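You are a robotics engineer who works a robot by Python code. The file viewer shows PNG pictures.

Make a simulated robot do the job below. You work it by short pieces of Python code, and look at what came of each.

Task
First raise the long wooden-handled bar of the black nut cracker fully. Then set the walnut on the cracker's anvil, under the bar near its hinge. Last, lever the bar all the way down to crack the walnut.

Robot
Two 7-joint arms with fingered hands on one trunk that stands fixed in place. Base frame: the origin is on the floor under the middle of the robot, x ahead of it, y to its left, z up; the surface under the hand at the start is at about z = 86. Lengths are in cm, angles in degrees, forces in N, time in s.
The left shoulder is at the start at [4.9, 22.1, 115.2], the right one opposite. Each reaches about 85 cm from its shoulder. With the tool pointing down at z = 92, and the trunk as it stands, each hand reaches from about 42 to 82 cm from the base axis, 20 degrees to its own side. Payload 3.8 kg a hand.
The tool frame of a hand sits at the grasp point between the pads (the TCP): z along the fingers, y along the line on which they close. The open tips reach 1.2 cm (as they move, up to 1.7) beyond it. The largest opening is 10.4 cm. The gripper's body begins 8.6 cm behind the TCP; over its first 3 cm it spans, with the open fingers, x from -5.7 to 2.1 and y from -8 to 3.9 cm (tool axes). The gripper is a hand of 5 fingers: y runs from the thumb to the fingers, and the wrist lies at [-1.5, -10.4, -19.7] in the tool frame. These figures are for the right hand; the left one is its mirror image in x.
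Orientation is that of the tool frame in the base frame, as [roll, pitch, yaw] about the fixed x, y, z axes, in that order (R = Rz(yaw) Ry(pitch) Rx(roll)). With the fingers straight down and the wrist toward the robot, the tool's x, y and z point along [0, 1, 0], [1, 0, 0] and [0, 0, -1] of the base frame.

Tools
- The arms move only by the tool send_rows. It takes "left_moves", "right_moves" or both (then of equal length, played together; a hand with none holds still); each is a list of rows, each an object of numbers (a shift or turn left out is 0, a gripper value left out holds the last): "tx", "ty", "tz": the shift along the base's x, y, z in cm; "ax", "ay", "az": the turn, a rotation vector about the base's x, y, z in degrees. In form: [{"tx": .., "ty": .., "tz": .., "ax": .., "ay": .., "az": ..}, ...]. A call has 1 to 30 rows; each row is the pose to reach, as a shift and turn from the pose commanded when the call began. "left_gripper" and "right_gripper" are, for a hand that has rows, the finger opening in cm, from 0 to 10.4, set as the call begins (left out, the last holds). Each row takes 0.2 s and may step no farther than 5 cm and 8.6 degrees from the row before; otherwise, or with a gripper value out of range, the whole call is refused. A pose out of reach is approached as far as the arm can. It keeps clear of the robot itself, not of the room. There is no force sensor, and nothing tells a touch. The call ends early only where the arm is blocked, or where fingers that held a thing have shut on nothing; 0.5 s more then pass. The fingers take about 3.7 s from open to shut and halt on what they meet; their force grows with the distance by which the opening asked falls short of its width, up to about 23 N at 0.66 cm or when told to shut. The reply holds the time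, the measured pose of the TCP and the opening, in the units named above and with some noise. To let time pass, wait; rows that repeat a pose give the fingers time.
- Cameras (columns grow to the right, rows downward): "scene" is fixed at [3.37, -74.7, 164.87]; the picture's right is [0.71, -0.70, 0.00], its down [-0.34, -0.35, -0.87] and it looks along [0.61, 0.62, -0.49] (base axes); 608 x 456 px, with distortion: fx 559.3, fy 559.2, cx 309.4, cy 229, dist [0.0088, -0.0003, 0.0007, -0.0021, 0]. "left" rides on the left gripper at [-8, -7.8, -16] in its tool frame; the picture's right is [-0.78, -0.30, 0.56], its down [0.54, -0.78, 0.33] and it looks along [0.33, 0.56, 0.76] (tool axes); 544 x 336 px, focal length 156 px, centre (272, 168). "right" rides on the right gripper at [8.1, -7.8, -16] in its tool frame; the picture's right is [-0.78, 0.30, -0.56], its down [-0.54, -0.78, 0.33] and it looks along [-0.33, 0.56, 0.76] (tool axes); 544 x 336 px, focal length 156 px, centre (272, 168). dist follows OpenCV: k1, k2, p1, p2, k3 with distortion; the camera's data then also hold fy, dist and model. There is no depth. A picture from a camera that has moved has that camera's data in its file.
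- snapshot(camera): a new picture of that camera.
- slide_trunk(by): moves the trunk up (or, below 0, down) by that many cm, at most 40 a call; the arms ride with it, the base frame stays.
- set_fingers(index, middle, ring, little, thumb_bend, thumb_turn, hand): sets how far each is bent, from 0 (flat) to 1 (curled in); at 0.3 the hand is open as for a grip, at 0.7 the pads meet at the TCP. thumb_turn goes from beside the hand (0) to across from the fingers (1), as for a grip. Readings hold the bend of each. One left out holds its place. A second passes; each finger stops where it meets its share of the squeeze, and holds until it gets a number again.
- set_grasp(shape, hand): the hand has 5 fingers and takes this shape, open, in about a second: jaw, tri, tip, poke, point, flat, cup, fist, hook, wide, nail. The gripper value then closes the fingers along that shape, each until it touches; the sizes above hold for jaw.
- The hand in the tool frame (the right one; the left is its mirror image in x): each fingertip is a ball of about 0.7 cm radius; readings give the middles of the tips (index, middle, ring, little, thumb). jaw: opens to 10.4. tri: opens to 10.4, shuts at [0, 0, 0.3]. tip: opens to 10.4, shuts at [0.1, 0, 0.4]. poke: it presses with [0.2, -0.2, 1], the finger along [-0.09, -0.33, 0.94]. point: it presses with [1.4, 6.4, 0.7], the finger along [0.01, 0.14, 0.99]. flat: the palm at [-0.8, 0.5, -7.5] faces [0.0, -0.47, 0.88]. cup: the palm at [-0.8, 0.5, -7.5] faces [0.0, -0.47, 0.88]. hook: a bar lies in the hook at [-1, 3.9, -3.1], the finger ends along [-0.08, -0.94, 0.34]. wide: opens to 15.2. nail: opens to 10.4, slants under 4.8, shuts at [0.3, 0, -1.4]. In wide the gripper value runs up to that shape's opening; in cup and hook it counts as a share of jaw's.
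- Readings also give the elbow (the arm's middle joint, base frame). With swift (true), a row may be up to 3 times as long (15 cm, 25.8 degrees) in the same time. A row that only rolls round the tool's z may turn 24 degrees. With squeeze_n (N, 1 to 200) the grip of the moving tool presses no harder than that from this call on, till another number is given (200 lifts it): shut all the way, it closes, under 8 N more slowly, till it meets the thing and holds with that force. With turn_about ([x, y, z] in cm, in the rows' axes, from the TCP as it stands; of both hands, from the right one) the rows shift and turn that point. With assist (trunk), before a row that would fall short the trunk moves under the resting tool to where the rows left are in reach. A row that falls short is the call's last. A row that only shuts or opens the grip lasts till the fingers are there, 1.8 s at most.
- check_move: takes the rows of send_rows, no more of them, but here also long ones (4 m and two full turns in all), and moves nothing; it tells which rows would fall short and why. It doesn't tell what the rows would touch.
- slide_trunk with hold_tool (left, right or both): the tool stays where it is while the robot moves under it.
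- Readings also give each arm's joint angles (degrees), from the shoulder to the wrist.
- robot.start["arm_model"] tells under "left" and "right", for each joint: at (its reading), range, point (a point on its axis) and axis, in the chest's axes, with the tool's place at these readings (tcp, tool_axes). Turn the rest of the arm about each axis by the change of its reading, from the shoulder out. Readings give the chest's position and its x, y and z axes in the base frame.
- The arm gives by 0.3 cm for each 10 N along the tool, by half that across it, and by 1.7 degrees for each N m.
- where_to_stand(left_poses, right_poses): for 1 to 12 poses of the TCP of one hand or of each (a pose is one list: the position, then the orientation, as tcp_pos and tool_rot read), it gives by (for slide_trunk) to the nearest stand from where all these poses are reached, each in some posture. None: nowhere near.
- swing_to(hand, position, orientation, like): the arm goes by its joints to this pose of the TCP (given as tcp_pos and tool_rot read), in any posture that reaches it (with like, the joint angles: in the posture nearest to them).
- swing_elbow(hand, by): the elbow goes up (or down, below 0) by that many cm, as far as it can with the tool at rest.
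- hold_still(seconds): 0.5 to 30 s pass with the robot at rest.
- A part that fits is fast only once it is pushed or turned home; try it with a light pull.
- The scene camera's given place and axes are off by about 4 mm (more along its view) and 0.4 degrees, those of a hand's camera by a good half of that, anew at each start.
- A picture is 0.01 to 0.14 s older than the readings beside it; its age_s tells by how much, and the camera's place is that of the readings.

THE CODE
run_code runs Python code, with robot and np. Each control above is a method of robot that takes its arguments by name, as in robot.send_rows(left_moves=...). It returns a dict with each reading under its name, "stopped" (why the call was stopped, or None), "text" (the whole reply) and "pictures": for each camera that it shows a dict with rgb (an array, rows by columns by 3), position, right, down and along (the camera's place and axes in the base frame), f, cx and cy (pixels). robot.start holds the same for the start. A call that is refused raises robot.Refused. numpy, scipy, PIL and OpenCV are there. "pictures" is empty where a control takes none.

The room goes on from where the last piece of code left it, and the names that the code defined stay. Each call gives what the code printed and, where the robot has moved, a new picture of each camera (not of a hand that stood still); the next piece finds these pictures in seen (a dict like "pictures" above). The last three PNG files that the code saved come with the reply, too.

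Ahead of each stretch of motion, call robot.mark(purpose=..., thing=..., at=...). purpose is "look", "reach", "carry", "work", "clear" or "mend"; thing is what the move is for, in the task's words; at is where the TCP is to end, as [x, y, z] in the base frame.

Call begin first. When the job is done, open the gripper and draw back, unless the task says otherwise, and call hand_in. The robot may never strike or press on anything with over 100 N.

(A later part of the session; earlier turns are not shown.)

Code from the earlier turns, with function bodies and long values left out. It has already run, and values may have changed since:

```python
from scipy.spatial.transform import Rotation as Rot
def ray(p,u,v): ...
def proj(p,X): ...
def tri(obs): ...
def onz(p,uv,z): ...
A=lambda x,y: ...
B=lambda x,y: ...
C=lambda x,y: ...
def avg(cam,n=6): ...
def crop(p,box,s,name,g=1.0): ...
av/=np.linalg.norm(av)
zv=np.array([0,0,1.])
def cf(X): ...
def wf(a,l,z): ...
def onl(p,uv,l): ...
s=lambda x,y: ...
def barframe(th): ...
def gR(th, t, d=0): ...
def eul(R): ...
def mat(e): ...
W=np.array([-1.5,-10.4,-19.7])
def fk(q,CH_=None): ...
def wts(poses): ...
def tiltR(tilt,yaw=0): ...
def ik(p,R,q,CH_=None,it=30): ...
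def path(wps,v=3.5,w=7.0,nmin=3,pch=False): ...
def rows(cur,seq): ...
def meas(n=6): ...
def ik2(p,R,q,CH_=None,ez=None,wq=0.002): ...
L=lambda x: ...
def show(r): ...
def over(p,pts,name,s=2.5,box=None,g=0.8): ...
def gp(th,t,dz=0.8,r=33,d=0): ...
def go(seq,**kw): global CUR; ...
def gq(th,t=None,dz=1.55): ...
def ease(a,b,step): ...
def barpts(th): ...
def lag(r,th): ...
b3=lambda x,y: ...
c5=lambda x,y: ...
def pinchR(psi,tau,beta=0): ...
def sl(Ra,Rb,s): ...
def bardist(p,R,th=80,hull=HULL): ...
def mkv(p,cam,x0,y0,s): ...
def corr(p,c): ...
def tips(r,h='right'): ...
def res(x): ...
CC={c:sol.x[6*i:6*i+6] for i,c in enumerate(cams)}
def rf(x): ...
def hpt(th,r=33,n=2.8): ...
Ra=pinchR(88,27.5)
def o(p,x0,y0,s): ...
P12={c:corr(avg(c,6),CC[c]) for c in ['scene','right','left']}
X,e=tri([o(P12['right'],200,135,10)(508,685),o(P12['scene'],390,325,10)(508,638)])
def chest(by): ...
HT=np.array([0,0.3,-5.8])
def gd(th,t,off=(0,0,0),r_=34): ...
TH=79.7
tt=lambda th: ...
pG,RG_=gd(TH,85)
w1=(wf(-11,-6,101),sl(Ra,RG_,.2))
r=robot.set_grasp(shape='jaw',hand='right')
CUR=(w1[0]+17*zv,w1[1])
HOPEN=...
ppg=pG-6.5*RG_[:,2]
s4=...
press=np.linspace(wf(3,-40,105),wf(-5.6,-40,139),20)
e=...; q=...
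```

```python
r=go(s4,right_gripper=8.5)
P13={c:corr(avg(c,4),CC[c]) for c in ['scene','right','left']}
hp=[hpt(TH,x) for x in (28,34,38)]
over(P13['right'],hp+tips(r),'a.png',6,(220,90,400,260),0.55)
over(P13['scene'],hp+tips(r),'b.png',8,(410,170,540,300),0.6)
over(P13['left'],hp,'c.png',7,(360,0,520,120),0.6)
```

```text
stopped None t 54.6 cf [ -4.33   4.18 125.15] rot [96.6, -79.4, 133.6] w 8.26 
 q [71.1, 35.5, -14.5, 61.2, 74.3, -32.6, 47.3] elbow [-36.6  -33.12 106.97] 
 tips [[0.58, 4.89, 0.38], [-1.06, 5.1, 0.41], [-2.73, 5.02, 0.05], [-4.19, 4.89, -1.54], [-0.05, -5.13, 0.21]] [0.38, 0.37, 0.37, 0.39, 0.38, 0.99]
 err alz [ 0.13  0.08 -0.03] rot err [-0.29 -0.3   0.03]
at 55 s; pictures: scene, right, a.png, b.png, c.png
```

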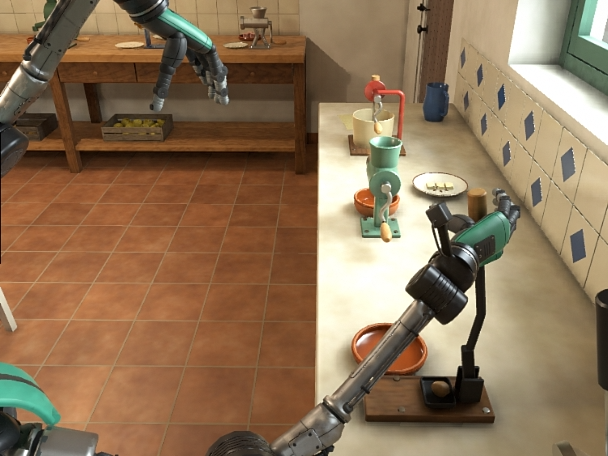

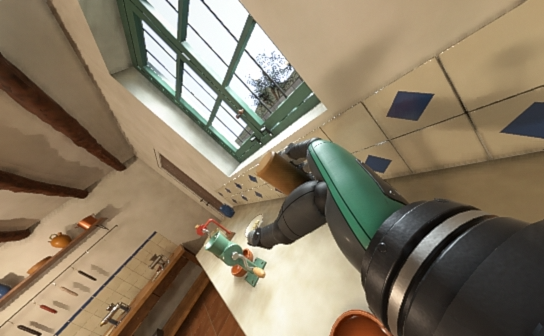

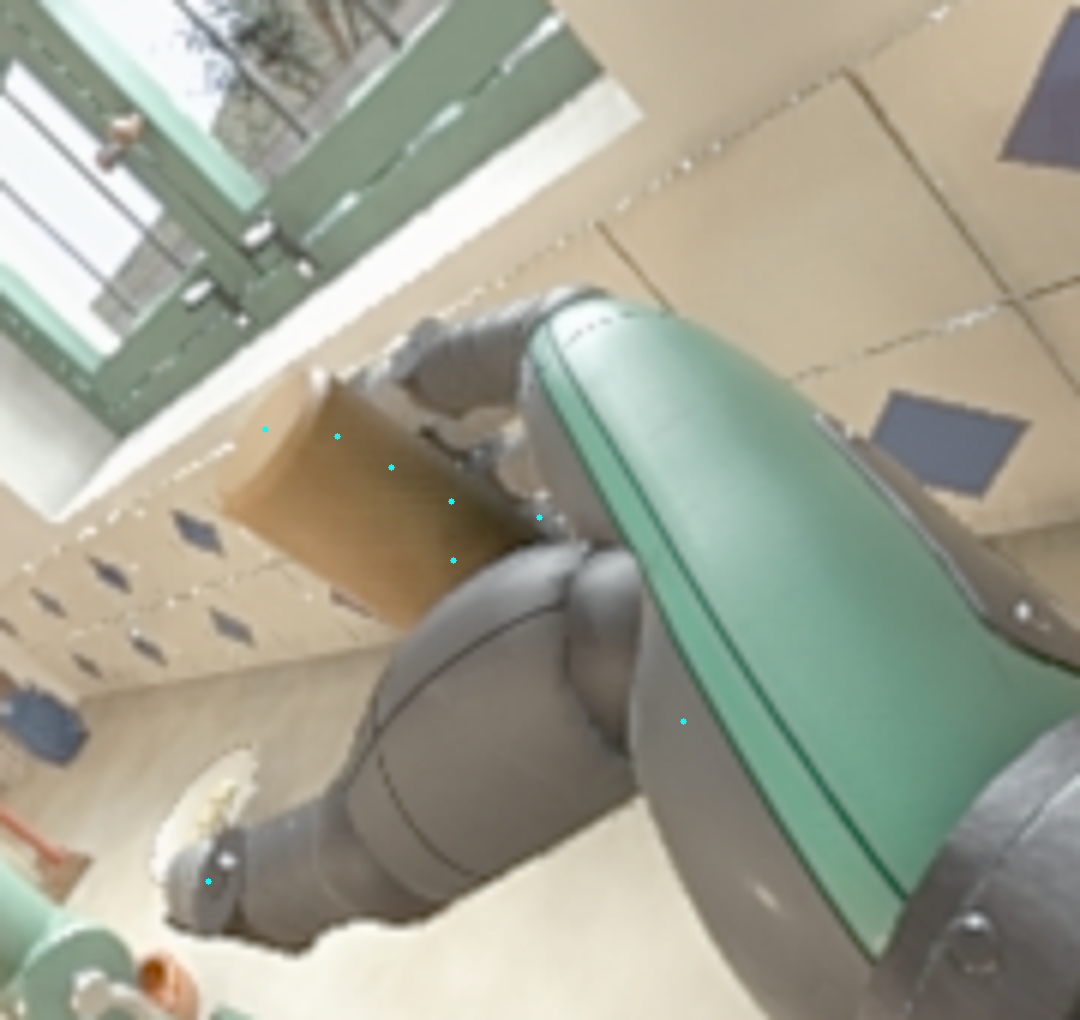

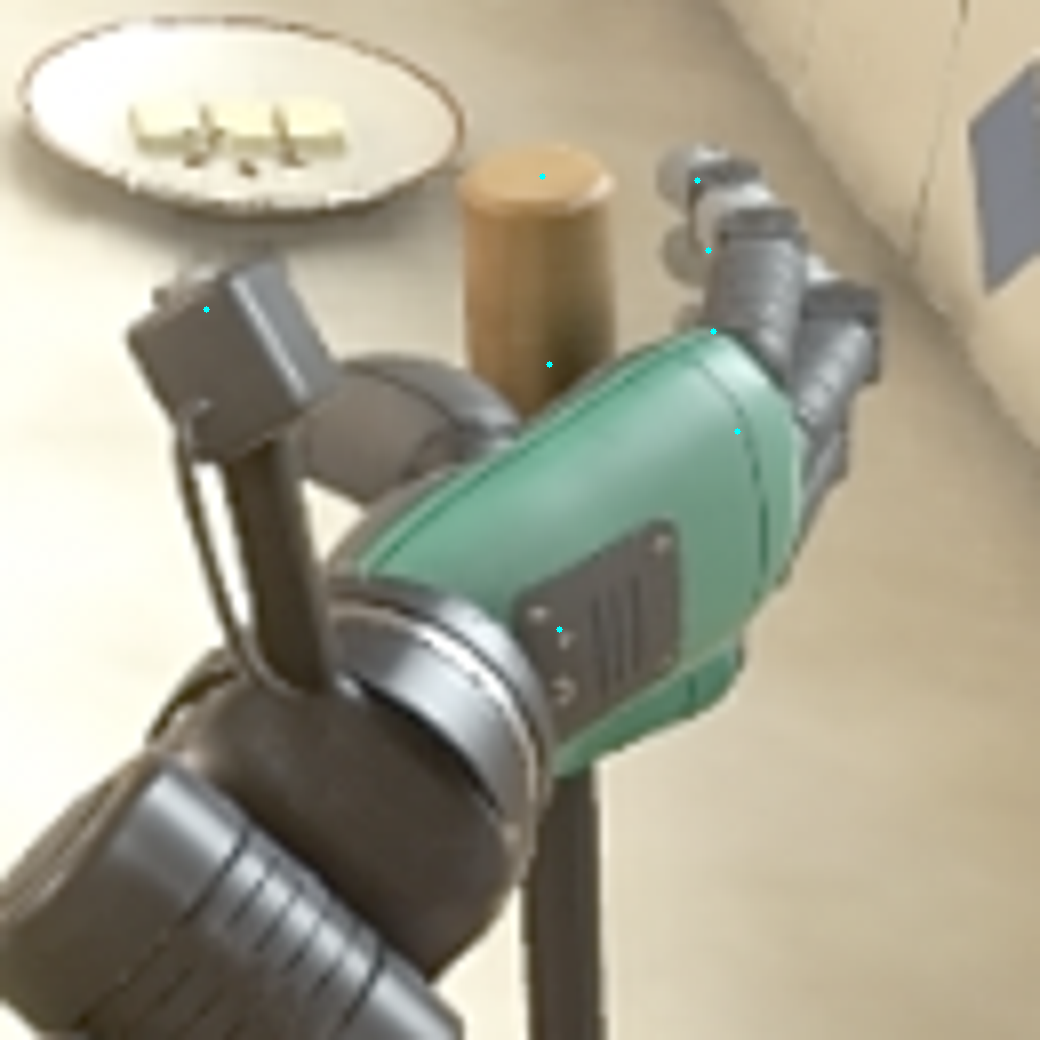

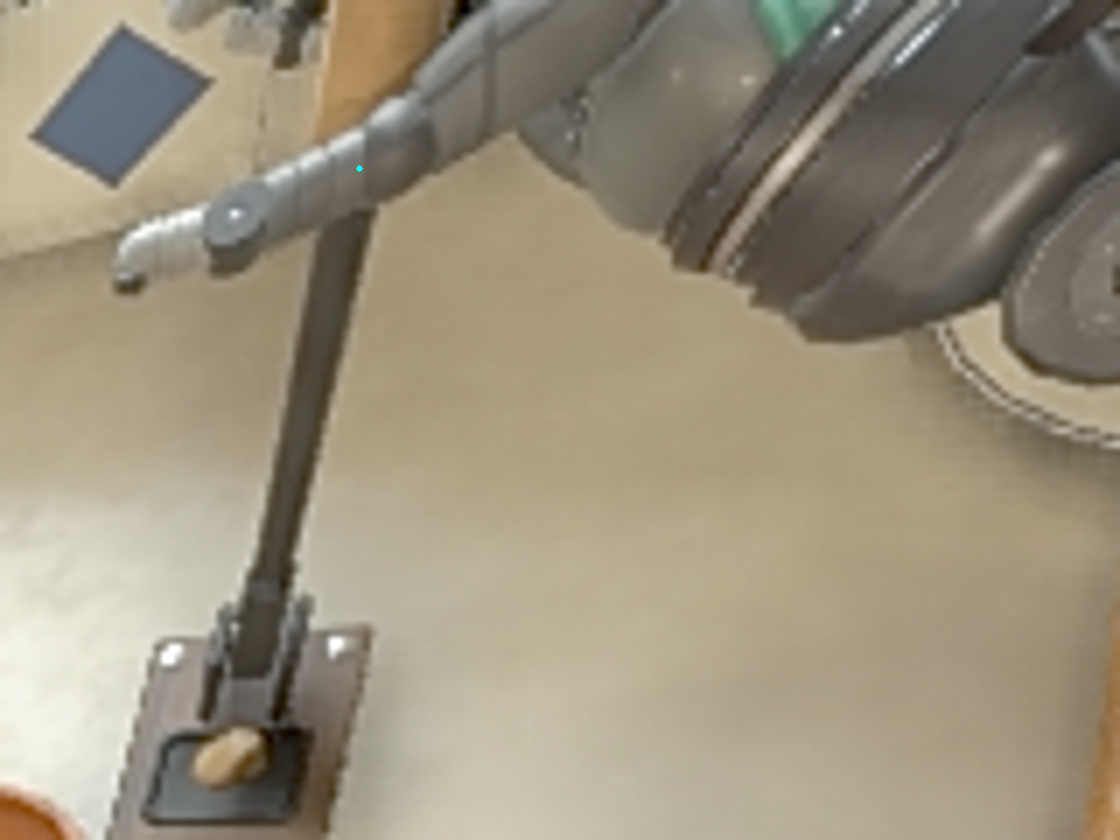

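```python
def gl(th,extra=0):
    t=tt(th);s=(t-30)/55;h=np.array([0,0.6+0.2*s,-5.6+0.4*s]);R=gR(th,t)
    return hpt(th,34)-R@h-extra*zv,R
robot.mark(purpose='reach',thing='wooden handle of the raised bar',at=L(gl(TH)[0]))
r=go([(CUR[0]+(gl(TH)[0]-CUR[0])*s,RG_) for s in np.linspace(0.12,1,8)],right_gripper=1.4,squeeze_n=12)
if r['right_gripper_width']<2.8 and not r['stopped'] and np.linalg.norm(np.array(r['right_tcp_pos'])-CUR[0])<0.6:
    robot.mark(purpose='work',thing='lever the bar down to crack the walnut',at=L(gl(0)[0]))
    r=go([gl(th) for th in ease(TH,9,4.5)])
P14={c:corr(avg(c,4),CC[c]) for c in ['scene','right','left']}
over(P14['right'],[hpt(9,x) for x in (28,34,38)]+tips(r),'a.png',5,(200,90,420,336),0.55)
over(P14['scene'],barpts(9),'b.png',4.5,(230,290,510,440),0.6)
over(P14['left'],[],'c.png',7,(330,70,480,240),0.6)
```

```text
stopped None t 58.1 cf [ -5.07   4.67 124.97] rot [97.0, -79.7, 133.3] w 1.4 
 q [70.6, 35.3, -15.0, 62.7, 72.2, -32.3, 50.1] elbow [-36.89 -33.23 106.89] 
 tips [[0.59, 1.38, 0.4], [-1.11, 1.39, 0.4], [-2.63, 1.4, 0.12], [-4.29, 1.68, -1.23], [0.02, -1.5, 0.38]] [0.65, 0.64, 0.65, 0.64, 0.65, 1.0]
 err alz [-0.06  0.   -0.11] rot err [-0.36  0.01  0.13]
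stopped None t 62.3 cf [-34.4    1.95  94.41] rot [149.2, -8.8, 135.2] w 1.43 
 q [25.9, 48.7, -16.5, 110.5, 82.8, -45.1, -19.8] elbow [-43.29 -46.6   97.27] 
 tips [[0.59, 1.38, 0.4], [-1.11, 1.39, 0.4], [-2.63, 1.4, 0.12], [-4.19, 1.7, -1.23], [0.02, -1.5, 0.38]] [0.65, 0.64, 0.65, 0.64, 0.65, 1.0]
 err alz [-0.01  0.06  0.03] rot err [ 0.03 -0.2   0.05]
at 62 s; pictures: scene, right, a.png, b.png, c.png
```

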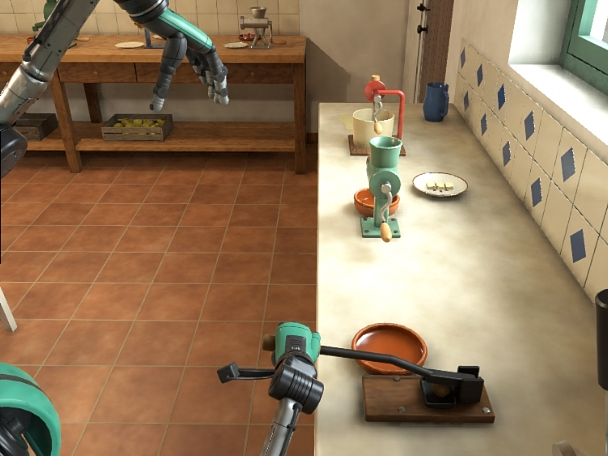

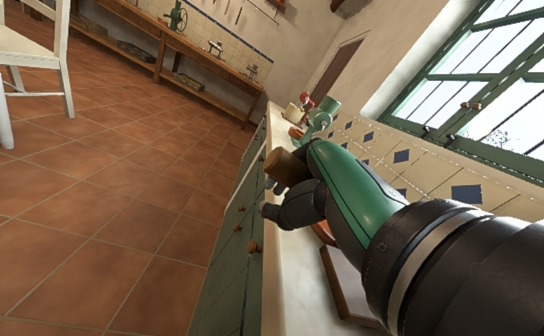

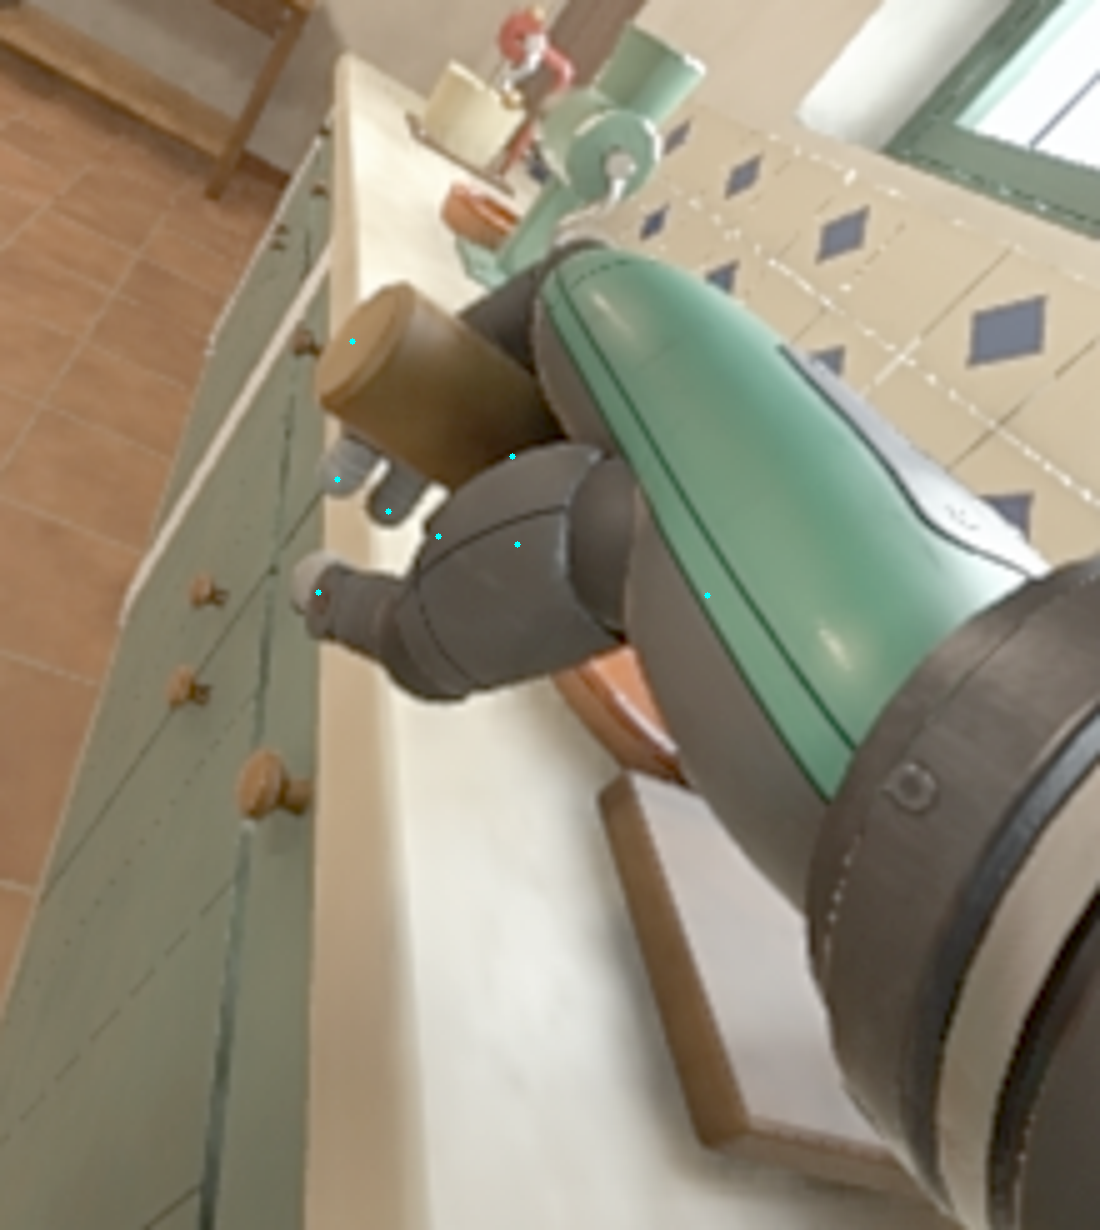

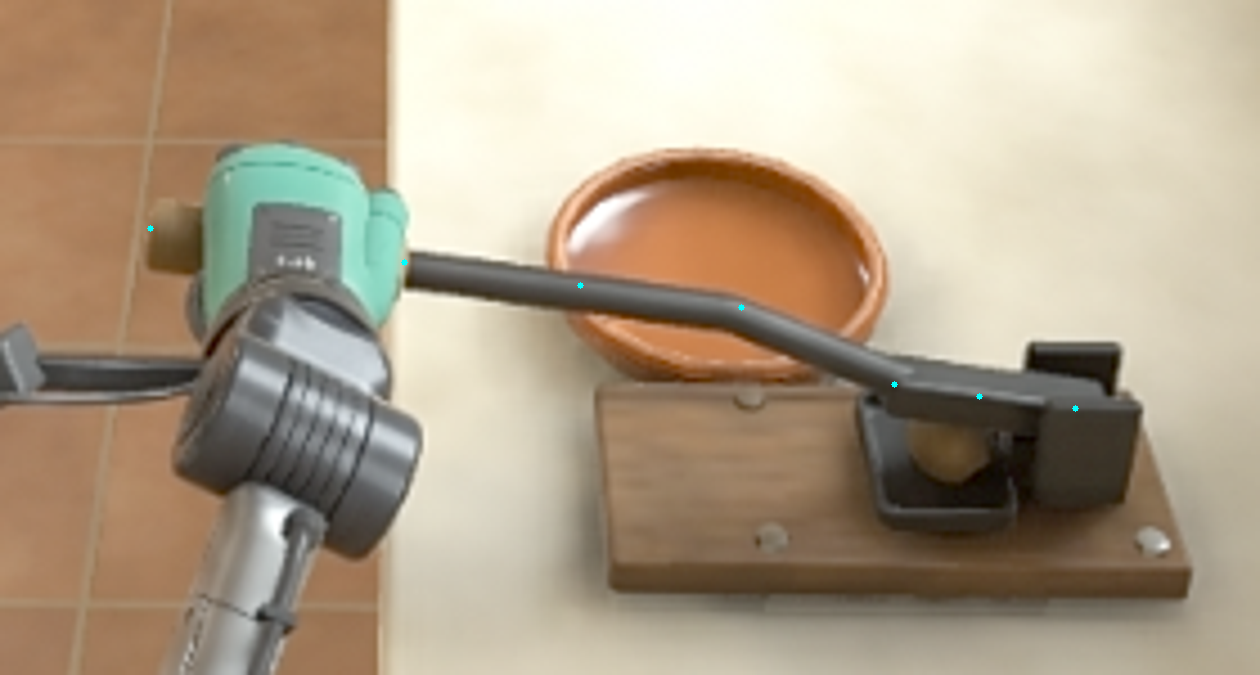

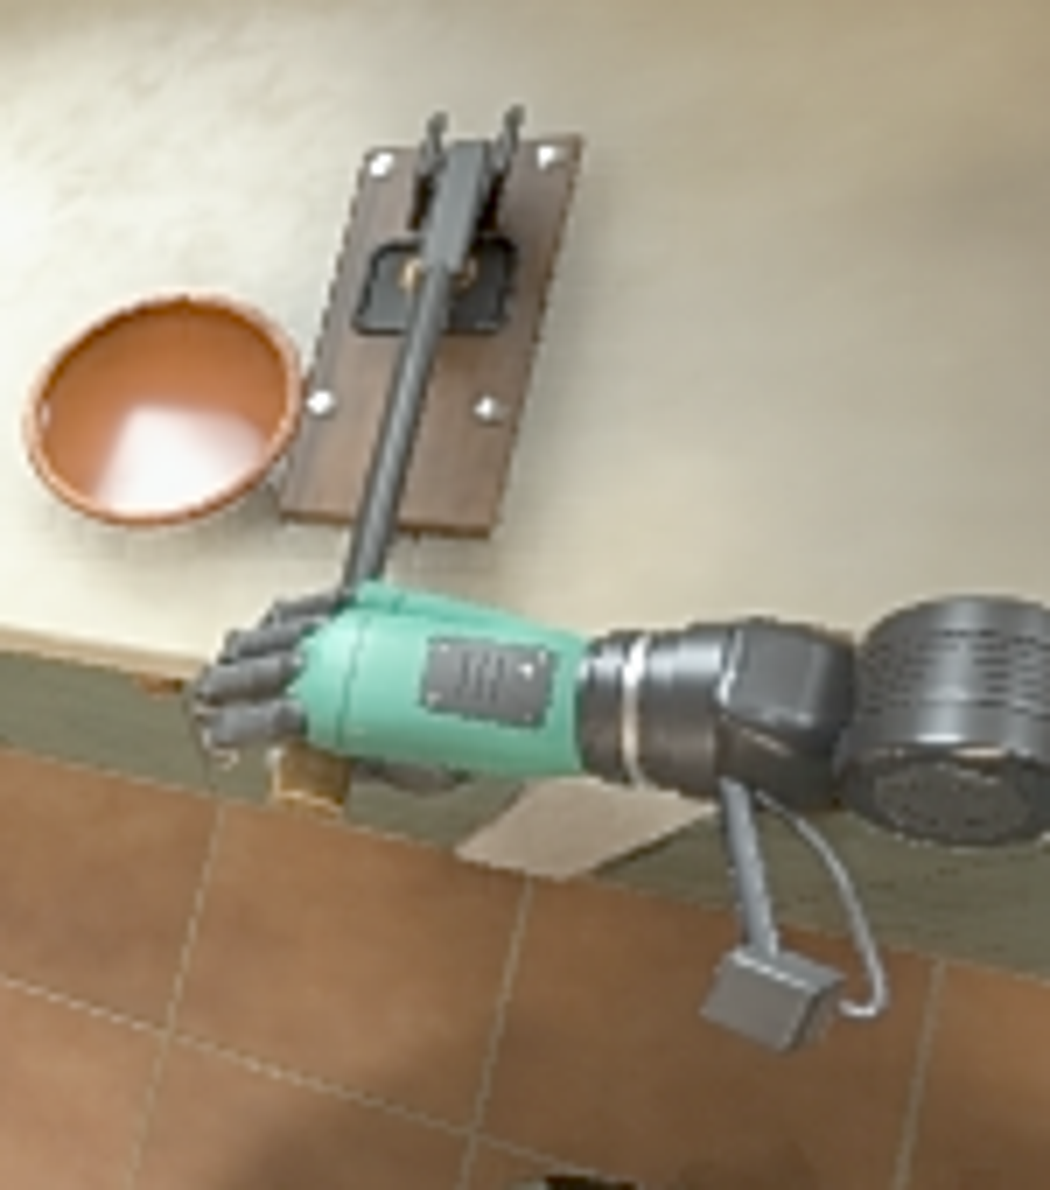

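```python
def force(r):
    e=CUR[1].T@(np.array(r['right_tcp_pos'])-CUR[0]);return np.linalg.norm(e*np.array([67,67,33]))
th=9;F=0
while th>-0.2:
    st=min(3.2,(80-F)/21,th+0.3);th2=th-st
    r=go([gl(x) for x in np.linspace(th,th2,4)[1:]]);th=th2;F=force(r);print('TH',th,'F',F)
    if r['stopped'] or F>62: break
P15={c:corr(avg(c,4),CC[c]) for c in ['scene','right','left']}
over(P15['right'],[hpt(0,x) for x in (28,34,38)]+tips(r),'a.png',5,(200,90,420,336),0.55)
over(P15['scene'],barpts(0),'b.png',4.5,(230,290,510,440),0.6)
over(P15['left'],[],'c.png',7,(330,70,480,240),0.6)
```

```text
stopped None t 63.4 cf [-34.48   1.86  93.46] rot [150.1, -5.8, 135.4] w 1.43 
 q [25.6, 48.9, -17.6, 110.7, 80.6, -44.4, -21.2] elbow [-43.16 -46.65  97.4 ] 
 tips [[0.59, 1.38, 0.4], [-1.11, 1.39, 0.4], [-2.63, 1.4, 0.12], [-4.28, 1.72, -1.24], [0.02, -1.5, 0.38]] [0.65, 0.64, 0.65, 0.65, 0.65, 1.0]
 err alz [0.03 0.03 1.01] rot err [-0.1  -0.    0.27]
TH 5.8 F 45.731382928803676
stopped None t 65.2 cf [-34.59   1.86  91.58] rot [149.9, -4.2, 135.0] w 1.43 
 q [23.0, 48.5, -18.0, 110.8, 78.8, -41.7, -23.0] elbow [-43.71 -47.28  96.56] 
 tips [[0.59, 1.38, 0.4], [-1.11, 1.39, 0.4], [-2.63, 1.4, 0.12], [-4.22, 1.74, -1.15], [0.02, -1.5, 0.38]] [0.65, 0.64, 0.65, 0.65, 0.65, 1.0]
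 err alz [-0.06  0.03  0.1 ] rot err [ 0.1   0.03 -0.15]
TH 4.168161091847794 F 7.259683206849888
stopped None t 66.9 cf [-34.41   1.9   89.69] rot [149.8, -1.0, 135.0] w 1.43 
 q [21.1, 48.1, -18.9, 110.5, 76.8, -39.0, -26.2] elbow [-44.58 -47.8   96.47] 
 tips [[0.59, 1.38, 0.4], [-1.11, 1.39, 0.4], [-2.63, 1.4, 0.12], [-4.27, 1.76, -1.19], [0.02, -1.5, 0.38]] [0.65, 0.64, 0.65, 0.64, 0.65, 1.0]
 err alz [0.07 0.07 0.11] rot err [ 0.2   0.03 -0.15]
TH 0.9681610918477936 F 9.66161988950261
stopped None t 67.9 cf [-34.44   1.9   88.88] rot [150.2, 0.2, 135.2] w 1.43 
 q [20.8, 47.9, -19.5, 110.1, 76.0, -38.3, -27.4] elbow [-44.66 -47.36  96.08] 
 tips [[0.59, 1.38, 0.4], [-1.11, 1.39, 0.4], [-2.63, 1.4, 0.12], [-4.17, 1.58, -1.19], [0.02, -1.5, 0.38]] [0.65, 0.64, 0.65, 0.65, 0.65, 1.0]
 err alz [-0.    0.07  0.06] rot err [-0.2   0.1   0.06]
TH -0.30000000000000004 F 6.135412064050621
at 68 s; pictures: scene, right, a.png, b.png, c.png
```

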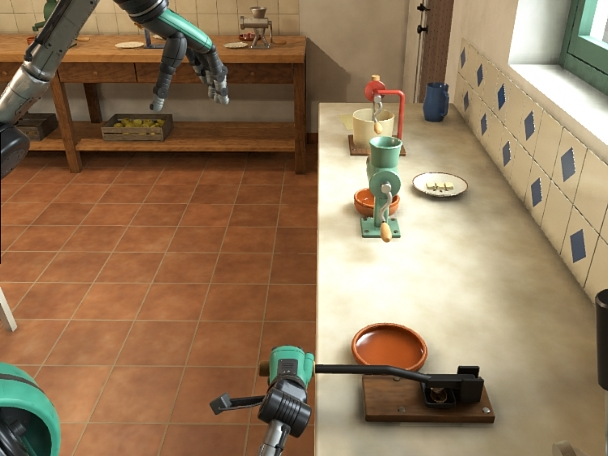

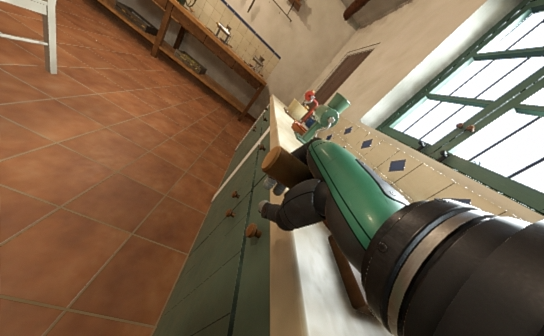

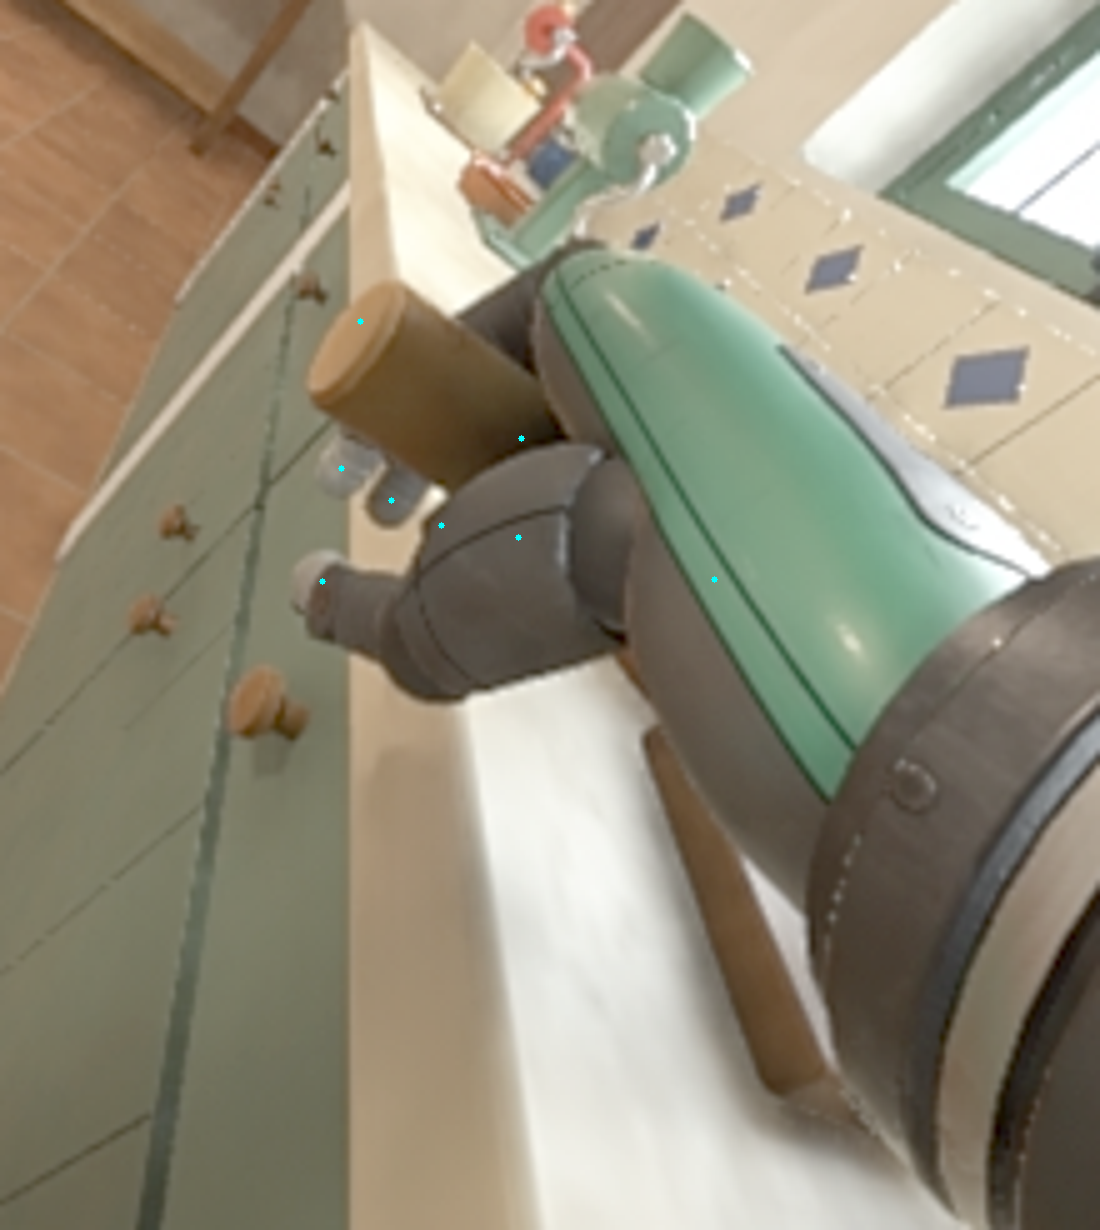

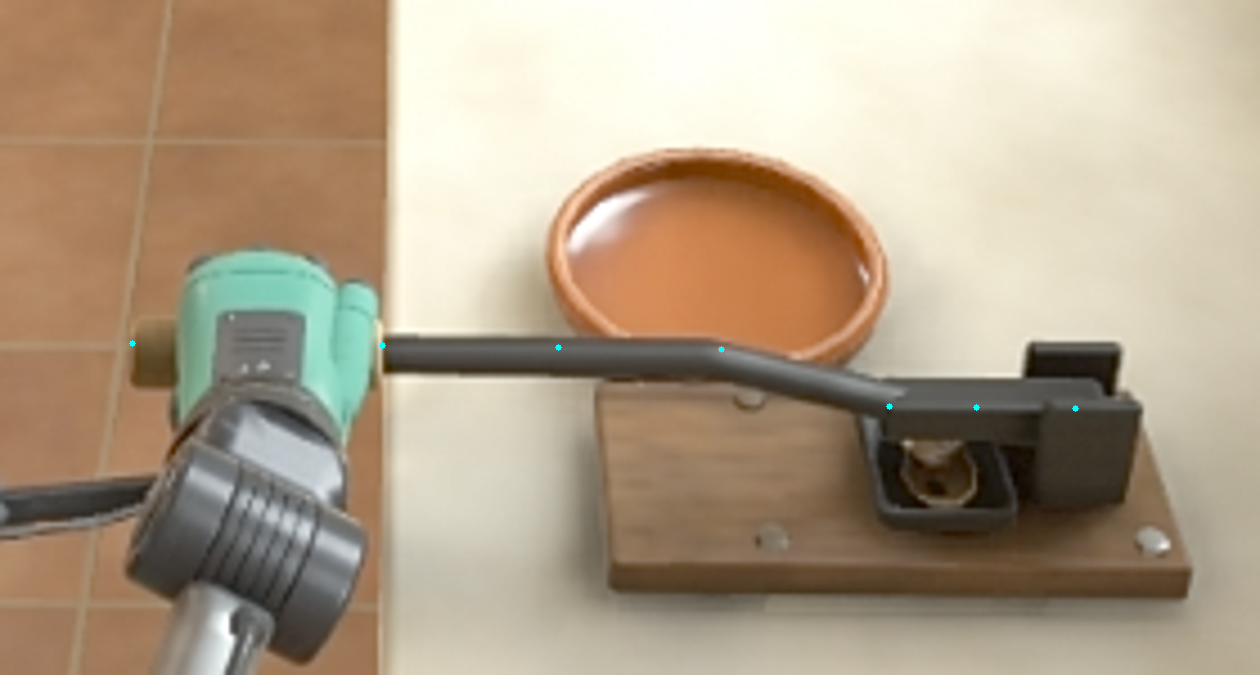

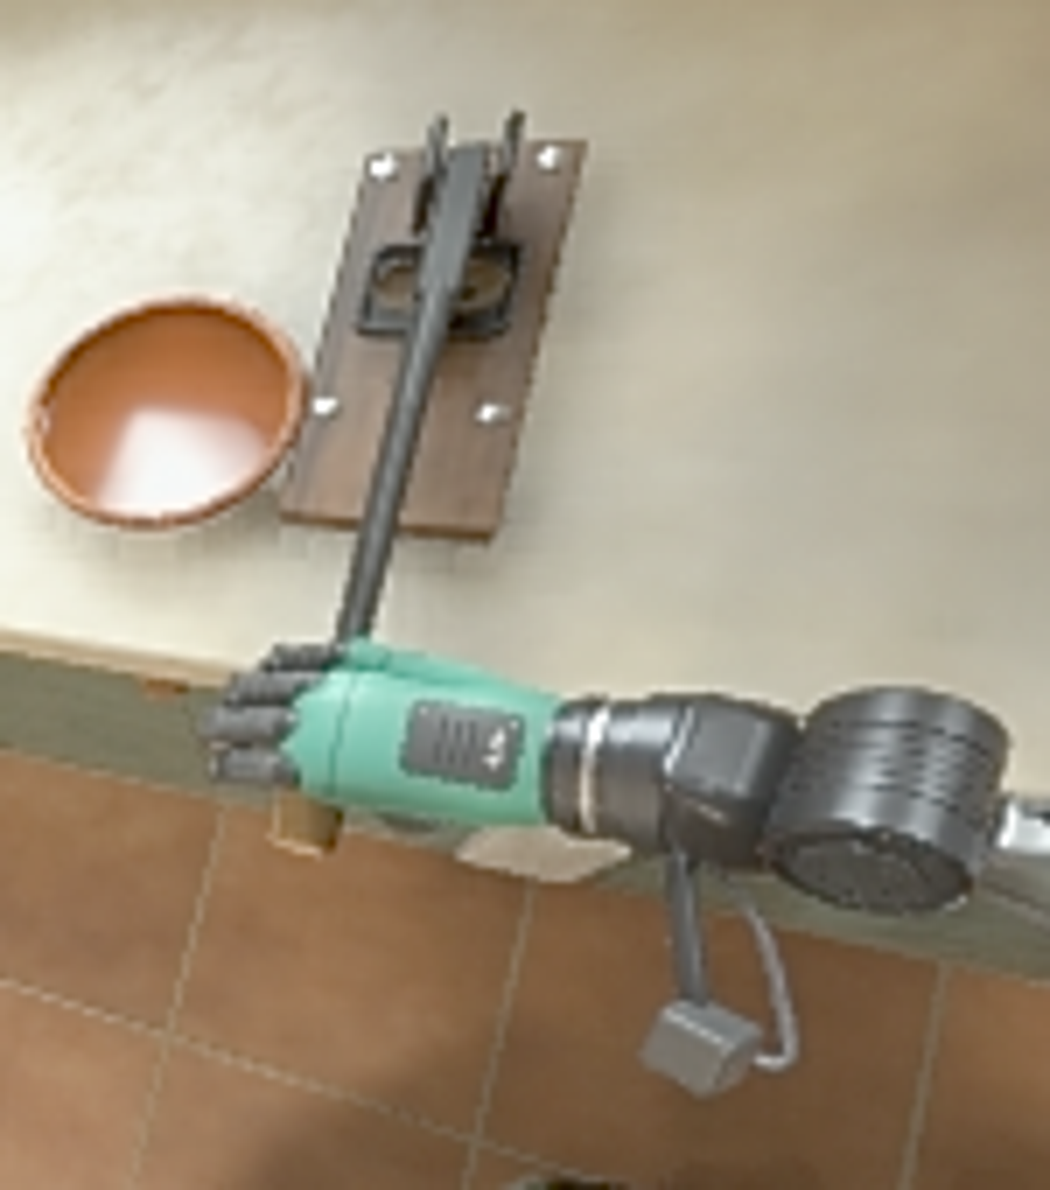

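```python
while th>-4.5:
    th2=th-1.4
    r=go([gl(x) for x in np.linspace(th,th2,3)[1:]]);th=th2;F=force(r);print('TH',th,'F',F,[cf(t) for t in tips(r)][2:4])
    if r['stopped'] or F>19: break
P16={c:corr(avg(c,4),CC[c]) for c in ['scene','right','left']}
over(P16['right'],[hpt(0,x) for x in (28,34,38)]+tips(r),'a.png',5,(200,90,420,336),0.55)
over(P16['scene'],barpts(0),'b.png',4.5,(230,290,510,440),0.6)
```

```text
stopped None t 68.6 cf [-34.33   1.92  88.06] rot [150.3, 1.7, 135.2] w 1.43 
 q [20.0, 47.8, -19.9, 109.9, 75.1, -37.1, -28.8] elbow [-44.92 -47.55  95.92] 
 tips [[0.59, 1.38, 0.4], [-1.11, 1.39, 0.4], [-2.63, 1.4, 0.12], [-4.17, 1.58, -1.19], [0.02, -1.5, 0.38]] [0.65, 0.64, 0.65, 0.65, 0.65, 1.0]
 err alz [0.03 0.09 0.07] rot err [-0.3  -0.    0.05]
TH -1.7 F 7.979994355111818 [array([-31.72,   3.2 ,  88.73]), array([-30.22,   2.71,  90.  ])]
stopped None t 69.4 cf [-34.38   1.8   87.17] rot [150.0, 3.1, 135.5] w 1.43 
 q [19.2, 47.5, -20.3, 109.5, 74.7, -35.6, -30.9] elbow [-44.78 -47.94  95.97] 
 tips [[0.59, 1.38, 0.4], [-1.11, 1.39, 0.4], [-2.63, 1.4, 0.12], [-4.3, 1.66, -1.34], [0.02, -1.5, 0.38]] [0.65, 0.64, 0.65, 0.65, 0.65, 1.0]
 err alz [-0.1  -0.03  0.  ] rot err [ 0.   -0.    0.36]
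TH -3.0999999999999996 F 7.05214735341072 [array([-31.79,   3.08,  87.91]), array([-30.19,   2.59,  89.39])]
stopped None t 70.2 cf [-34.01   1.88  86.36] rot [150.2, 4.5, 135.2] w 1.43 
 q [18.8, 47.2, -20.9, 108.9, 73.5, -34.7, -31.9] elbow [-45.21 -47.65  95.69] 
 tips [[0.59, 1.38, 0.4], [-1.11, 1.39, 0.4], [-2.63, 1.4, 0.12], [-4.23, 1.6, -1.19], [0.02, -1.5, 0.38]] [0.65, 0.64, 0.65, 0.65, 0.65, 1.0]
 err alz [0.15 0.05 0.02] rot err [-0.2  -0.    0.04]
TH -4.5 F 10.848352587332993 [array([-31.43,   3.16,  87.16]), array([-29.93,   2.68,  88.51])]
at 70 s; pictures: scene, right, a.png, b.png
```

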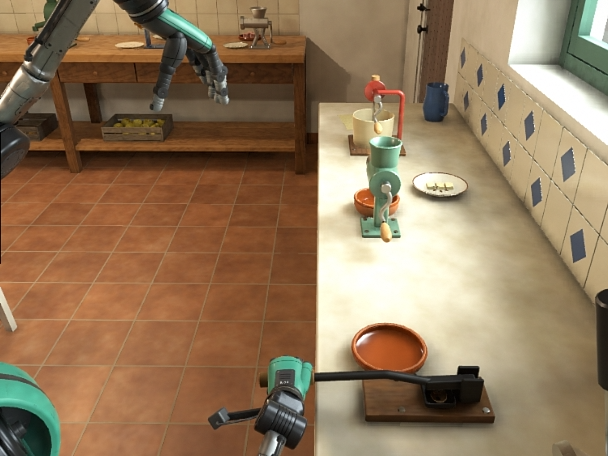

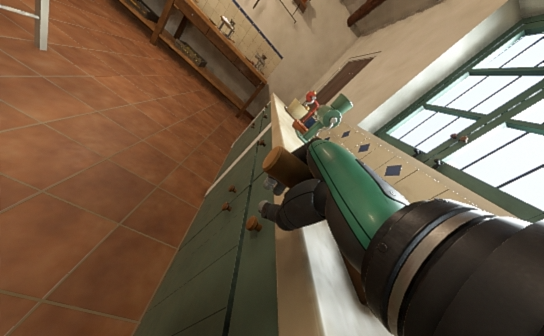

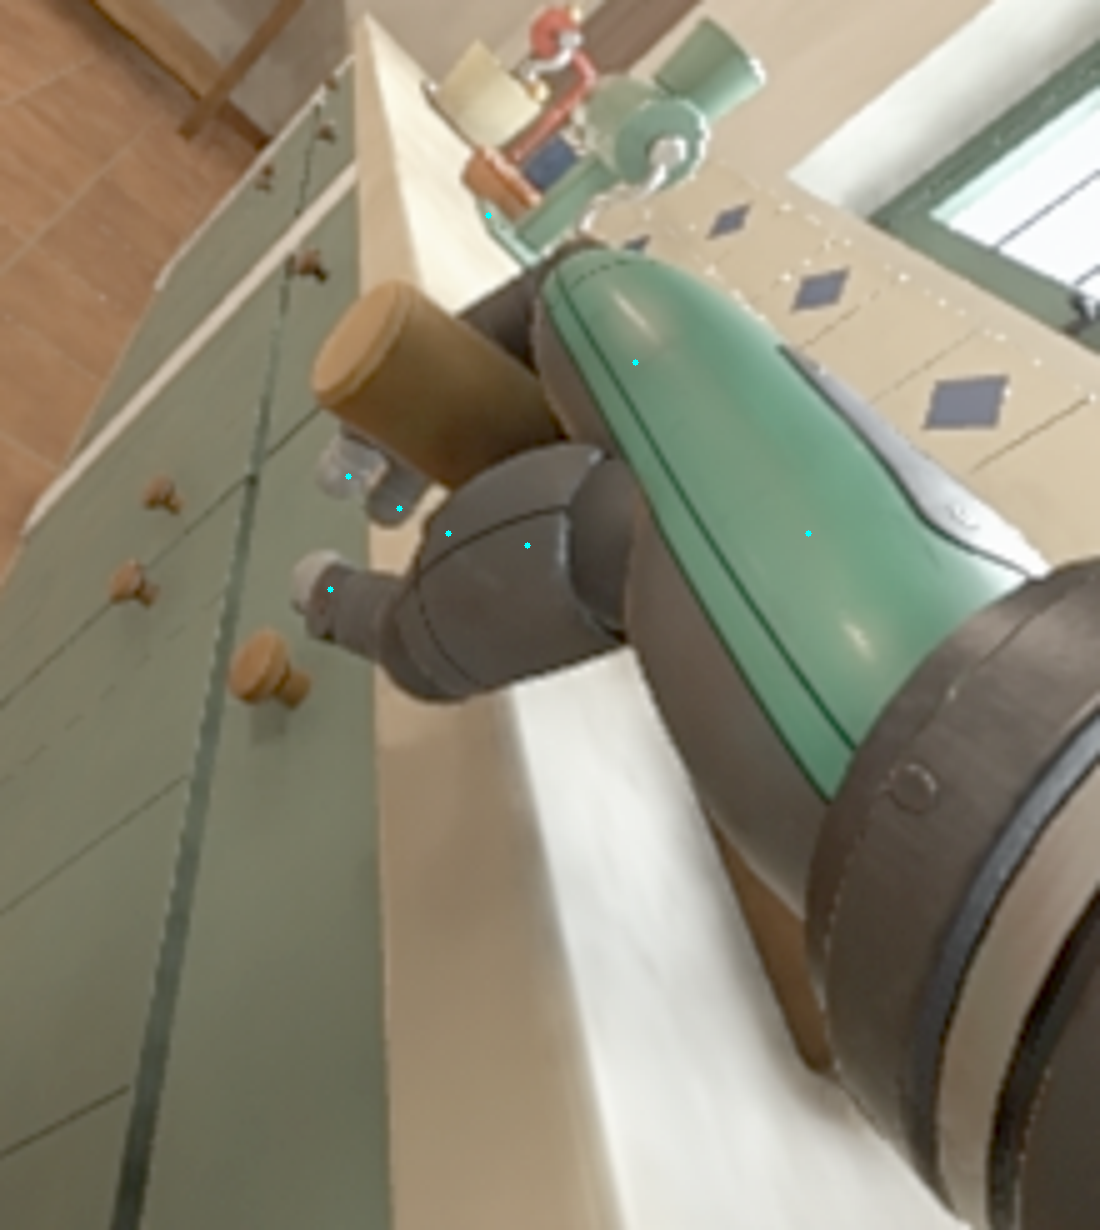

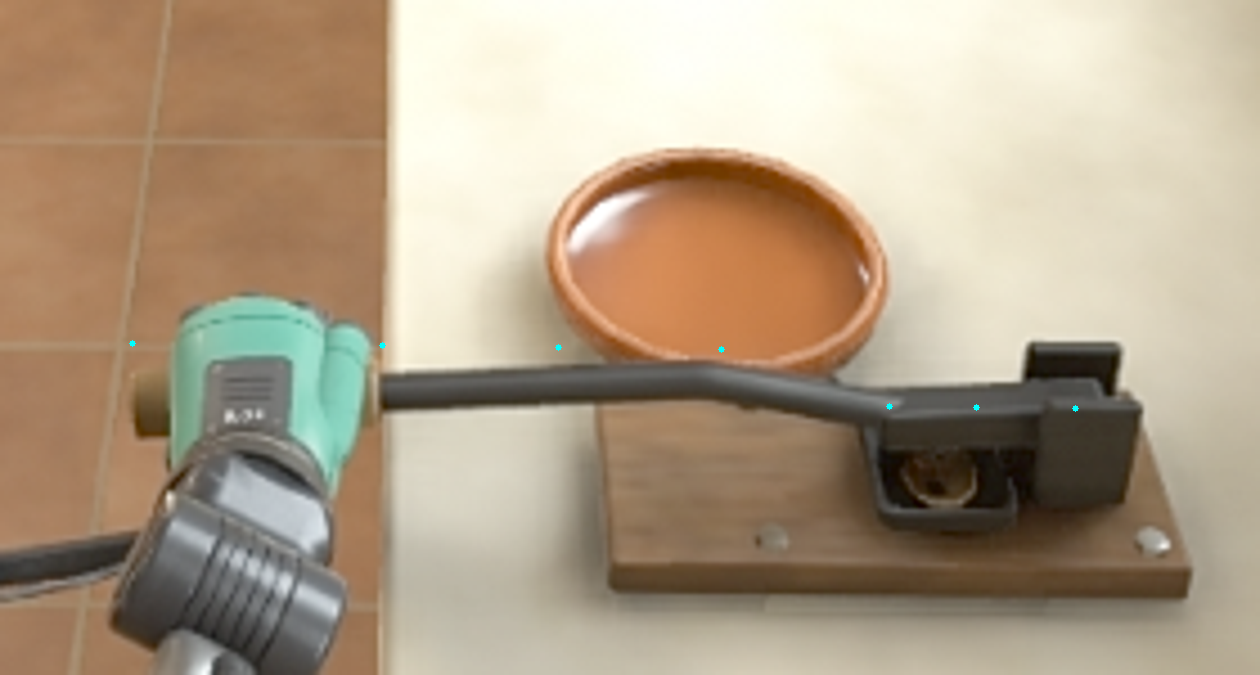

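```python
r16=o(P16['right'],200,90,5);c16=o(P16['scene'],230,290,4.5)
for xy in [(515,700),(565,950),(622,1220),(420,270)]: print('R',cf(onz(*r16(*xy),86)))
for xy in [(390,100),(385,500),(383,650)]: print('S',cf(onz(*c16(*xy),86)))
for t_ in [-6,-8,-10,-12]:
    p,R=gl(t_);print(t_,cf(p+R@np.array([-4.95,1.6,-1.2])),cf(p+R@np.array([-5.6,3,-4.5])),cf(hpt(t_,28)))
```

```text
R [-28.2    0.25  86.  ]
R [-28.32  -5.48  86.  ]
R [-28.31  -9.14  86.  ]
R [-28.55  28.78  86.  ]
S [-28.2   26.11  86.  ]
S [-28.3   -0.65  86.  ]
S [-28.33  -8.31  86.  ]
-6 [-29.29   2.62  87.81] [-29.01   2.18  91.41] [-28.59  -0.45  91.21]
-8 [-29.15   2.62  86.8 ] [-29.     2.18  90.42] [-28.57  -0.45  90.23]
-10 [-28.97   2.62  85.8 ] [-28.95   2.18  89.42] [-28.51  -0.45  89.25]
-12 [-28.76   2.62  84.81] [-28.86   2.18  88.43] [-28.42  -0.45  88.27]
at 70 s; pictures: none, as the robot has not moved
```

```python
def gl2(x):
    p,R=gl(x);return p+0.12*(x+4.5)*av,R
robot.mark(purpose='work',thing='lever the bar all the way down',at=L(gl2(-8)[0]))
while th>-11:
    th2=th-1.6
    r=go([gl2(x) for x in np.linspace(th,th2,3)[1:]]);th=th2;ez=r['right_tcp_pos'][2]-CUR[0][2];print('TH',th,'ez',ez,[cf(t) for t in tips(r)][2:4])
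    if r['stopped'] or ez>0.33: break
P17={c:corr(avg(c,4),CC[c]) for c in ['scene','right','left']}
over(P17['right'],tips(r),'a.png',5,(200,90,420,336),0.55)
over(P17['scene'],barpts(th),'b.png',4.5,(230,290,510,440),0.6)
over(P17['left'],[],'c.png',7,(330,70,480,240),0.6)
```

```text
stopped None t 71.0 cf [-34.22   1.92  85.22] rot [150.1, 6.1, 135.4] w 1.43 
 q [17.9, 46.9, -21.5, 108.6, 72.8, -33.0, -33.9] elbow [-45.63 -47.84  95.35] 
 tips [[0.59, 1.38, 0.4], [-1.11, 1.39, 0.4], [-2.63, 1.4, 0.12], [-4.36, 1.75, -1.26], [0.02, -1.5, 0.38]] [0.65, 0.64, 0.65, 0.64, 0.65, 1.0]
 err alz [-0.02  0.09 -0.18] rot err [-0.1  -0.    0.25]
TH -6.1 ez -0.18058368533064595 [array([-31.67,   3.21,  86.09]), array([-30.1 ,   2.83,  87.64])]
stopped None t 71.8 cf [-34.11   1.95  84.67] rot [150.2, 7.8, 135.5] w 1.43 
 q [17.4, 46.6, -22.1, 108.3, 71.4, -31.8, -35.1] elbow [-45.88 -47.9   95.07] 
 tips [[0.59, 1.38, 0.4], [-1.11, 1.39, 0.4], [-2.63, 1.4, 0.12], [-4.36, 1.75, -1.26], [0.02, -1.5, 0.38]] [0.65, 0.64, 0.65, 0.64, 0.65, 1.0]
 err alz [0.11 0.12 0.2 ] rot err [-0.2  -0.1   0.33]
TH -7.699999999999999 ez 0.20408540872401204 [array([-31.59,   3.24,  85.61]), array([-30.06,   2.87,  87.21])]
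stopped None t 72.6 cf [-34.21   1.94  84.14] rot [150.2, 9.5, 135.4] w 1.43 
 q [17.0, 46.4, -22.6, 108.2, 69.9, -30.8, -35.6] elbow [-46.05 -47.88  95.15] 
 tips [[0.59, 1.38, 0.4], [-1.11, 1.39, 0.4], [-2.63, 1.4, 0.12], [-4.26, 1.68, -1.3], [0.02, -1.5, 0.38]] [0.65, 0.64, 0.65, 0.64, 0.65, 1.0]
 err alz [-0.01  0.11  0.6 ] rot err [-0.2  -0.2   0.23]
TH -9.299999999999999 ez 0.6033865000551089 [array([-31.72,   3.23,  85.16]), array([-30.34,   2.77,  86.78])]
at 73 s; pictures: scene, right, a.png, b.png, c.png
```

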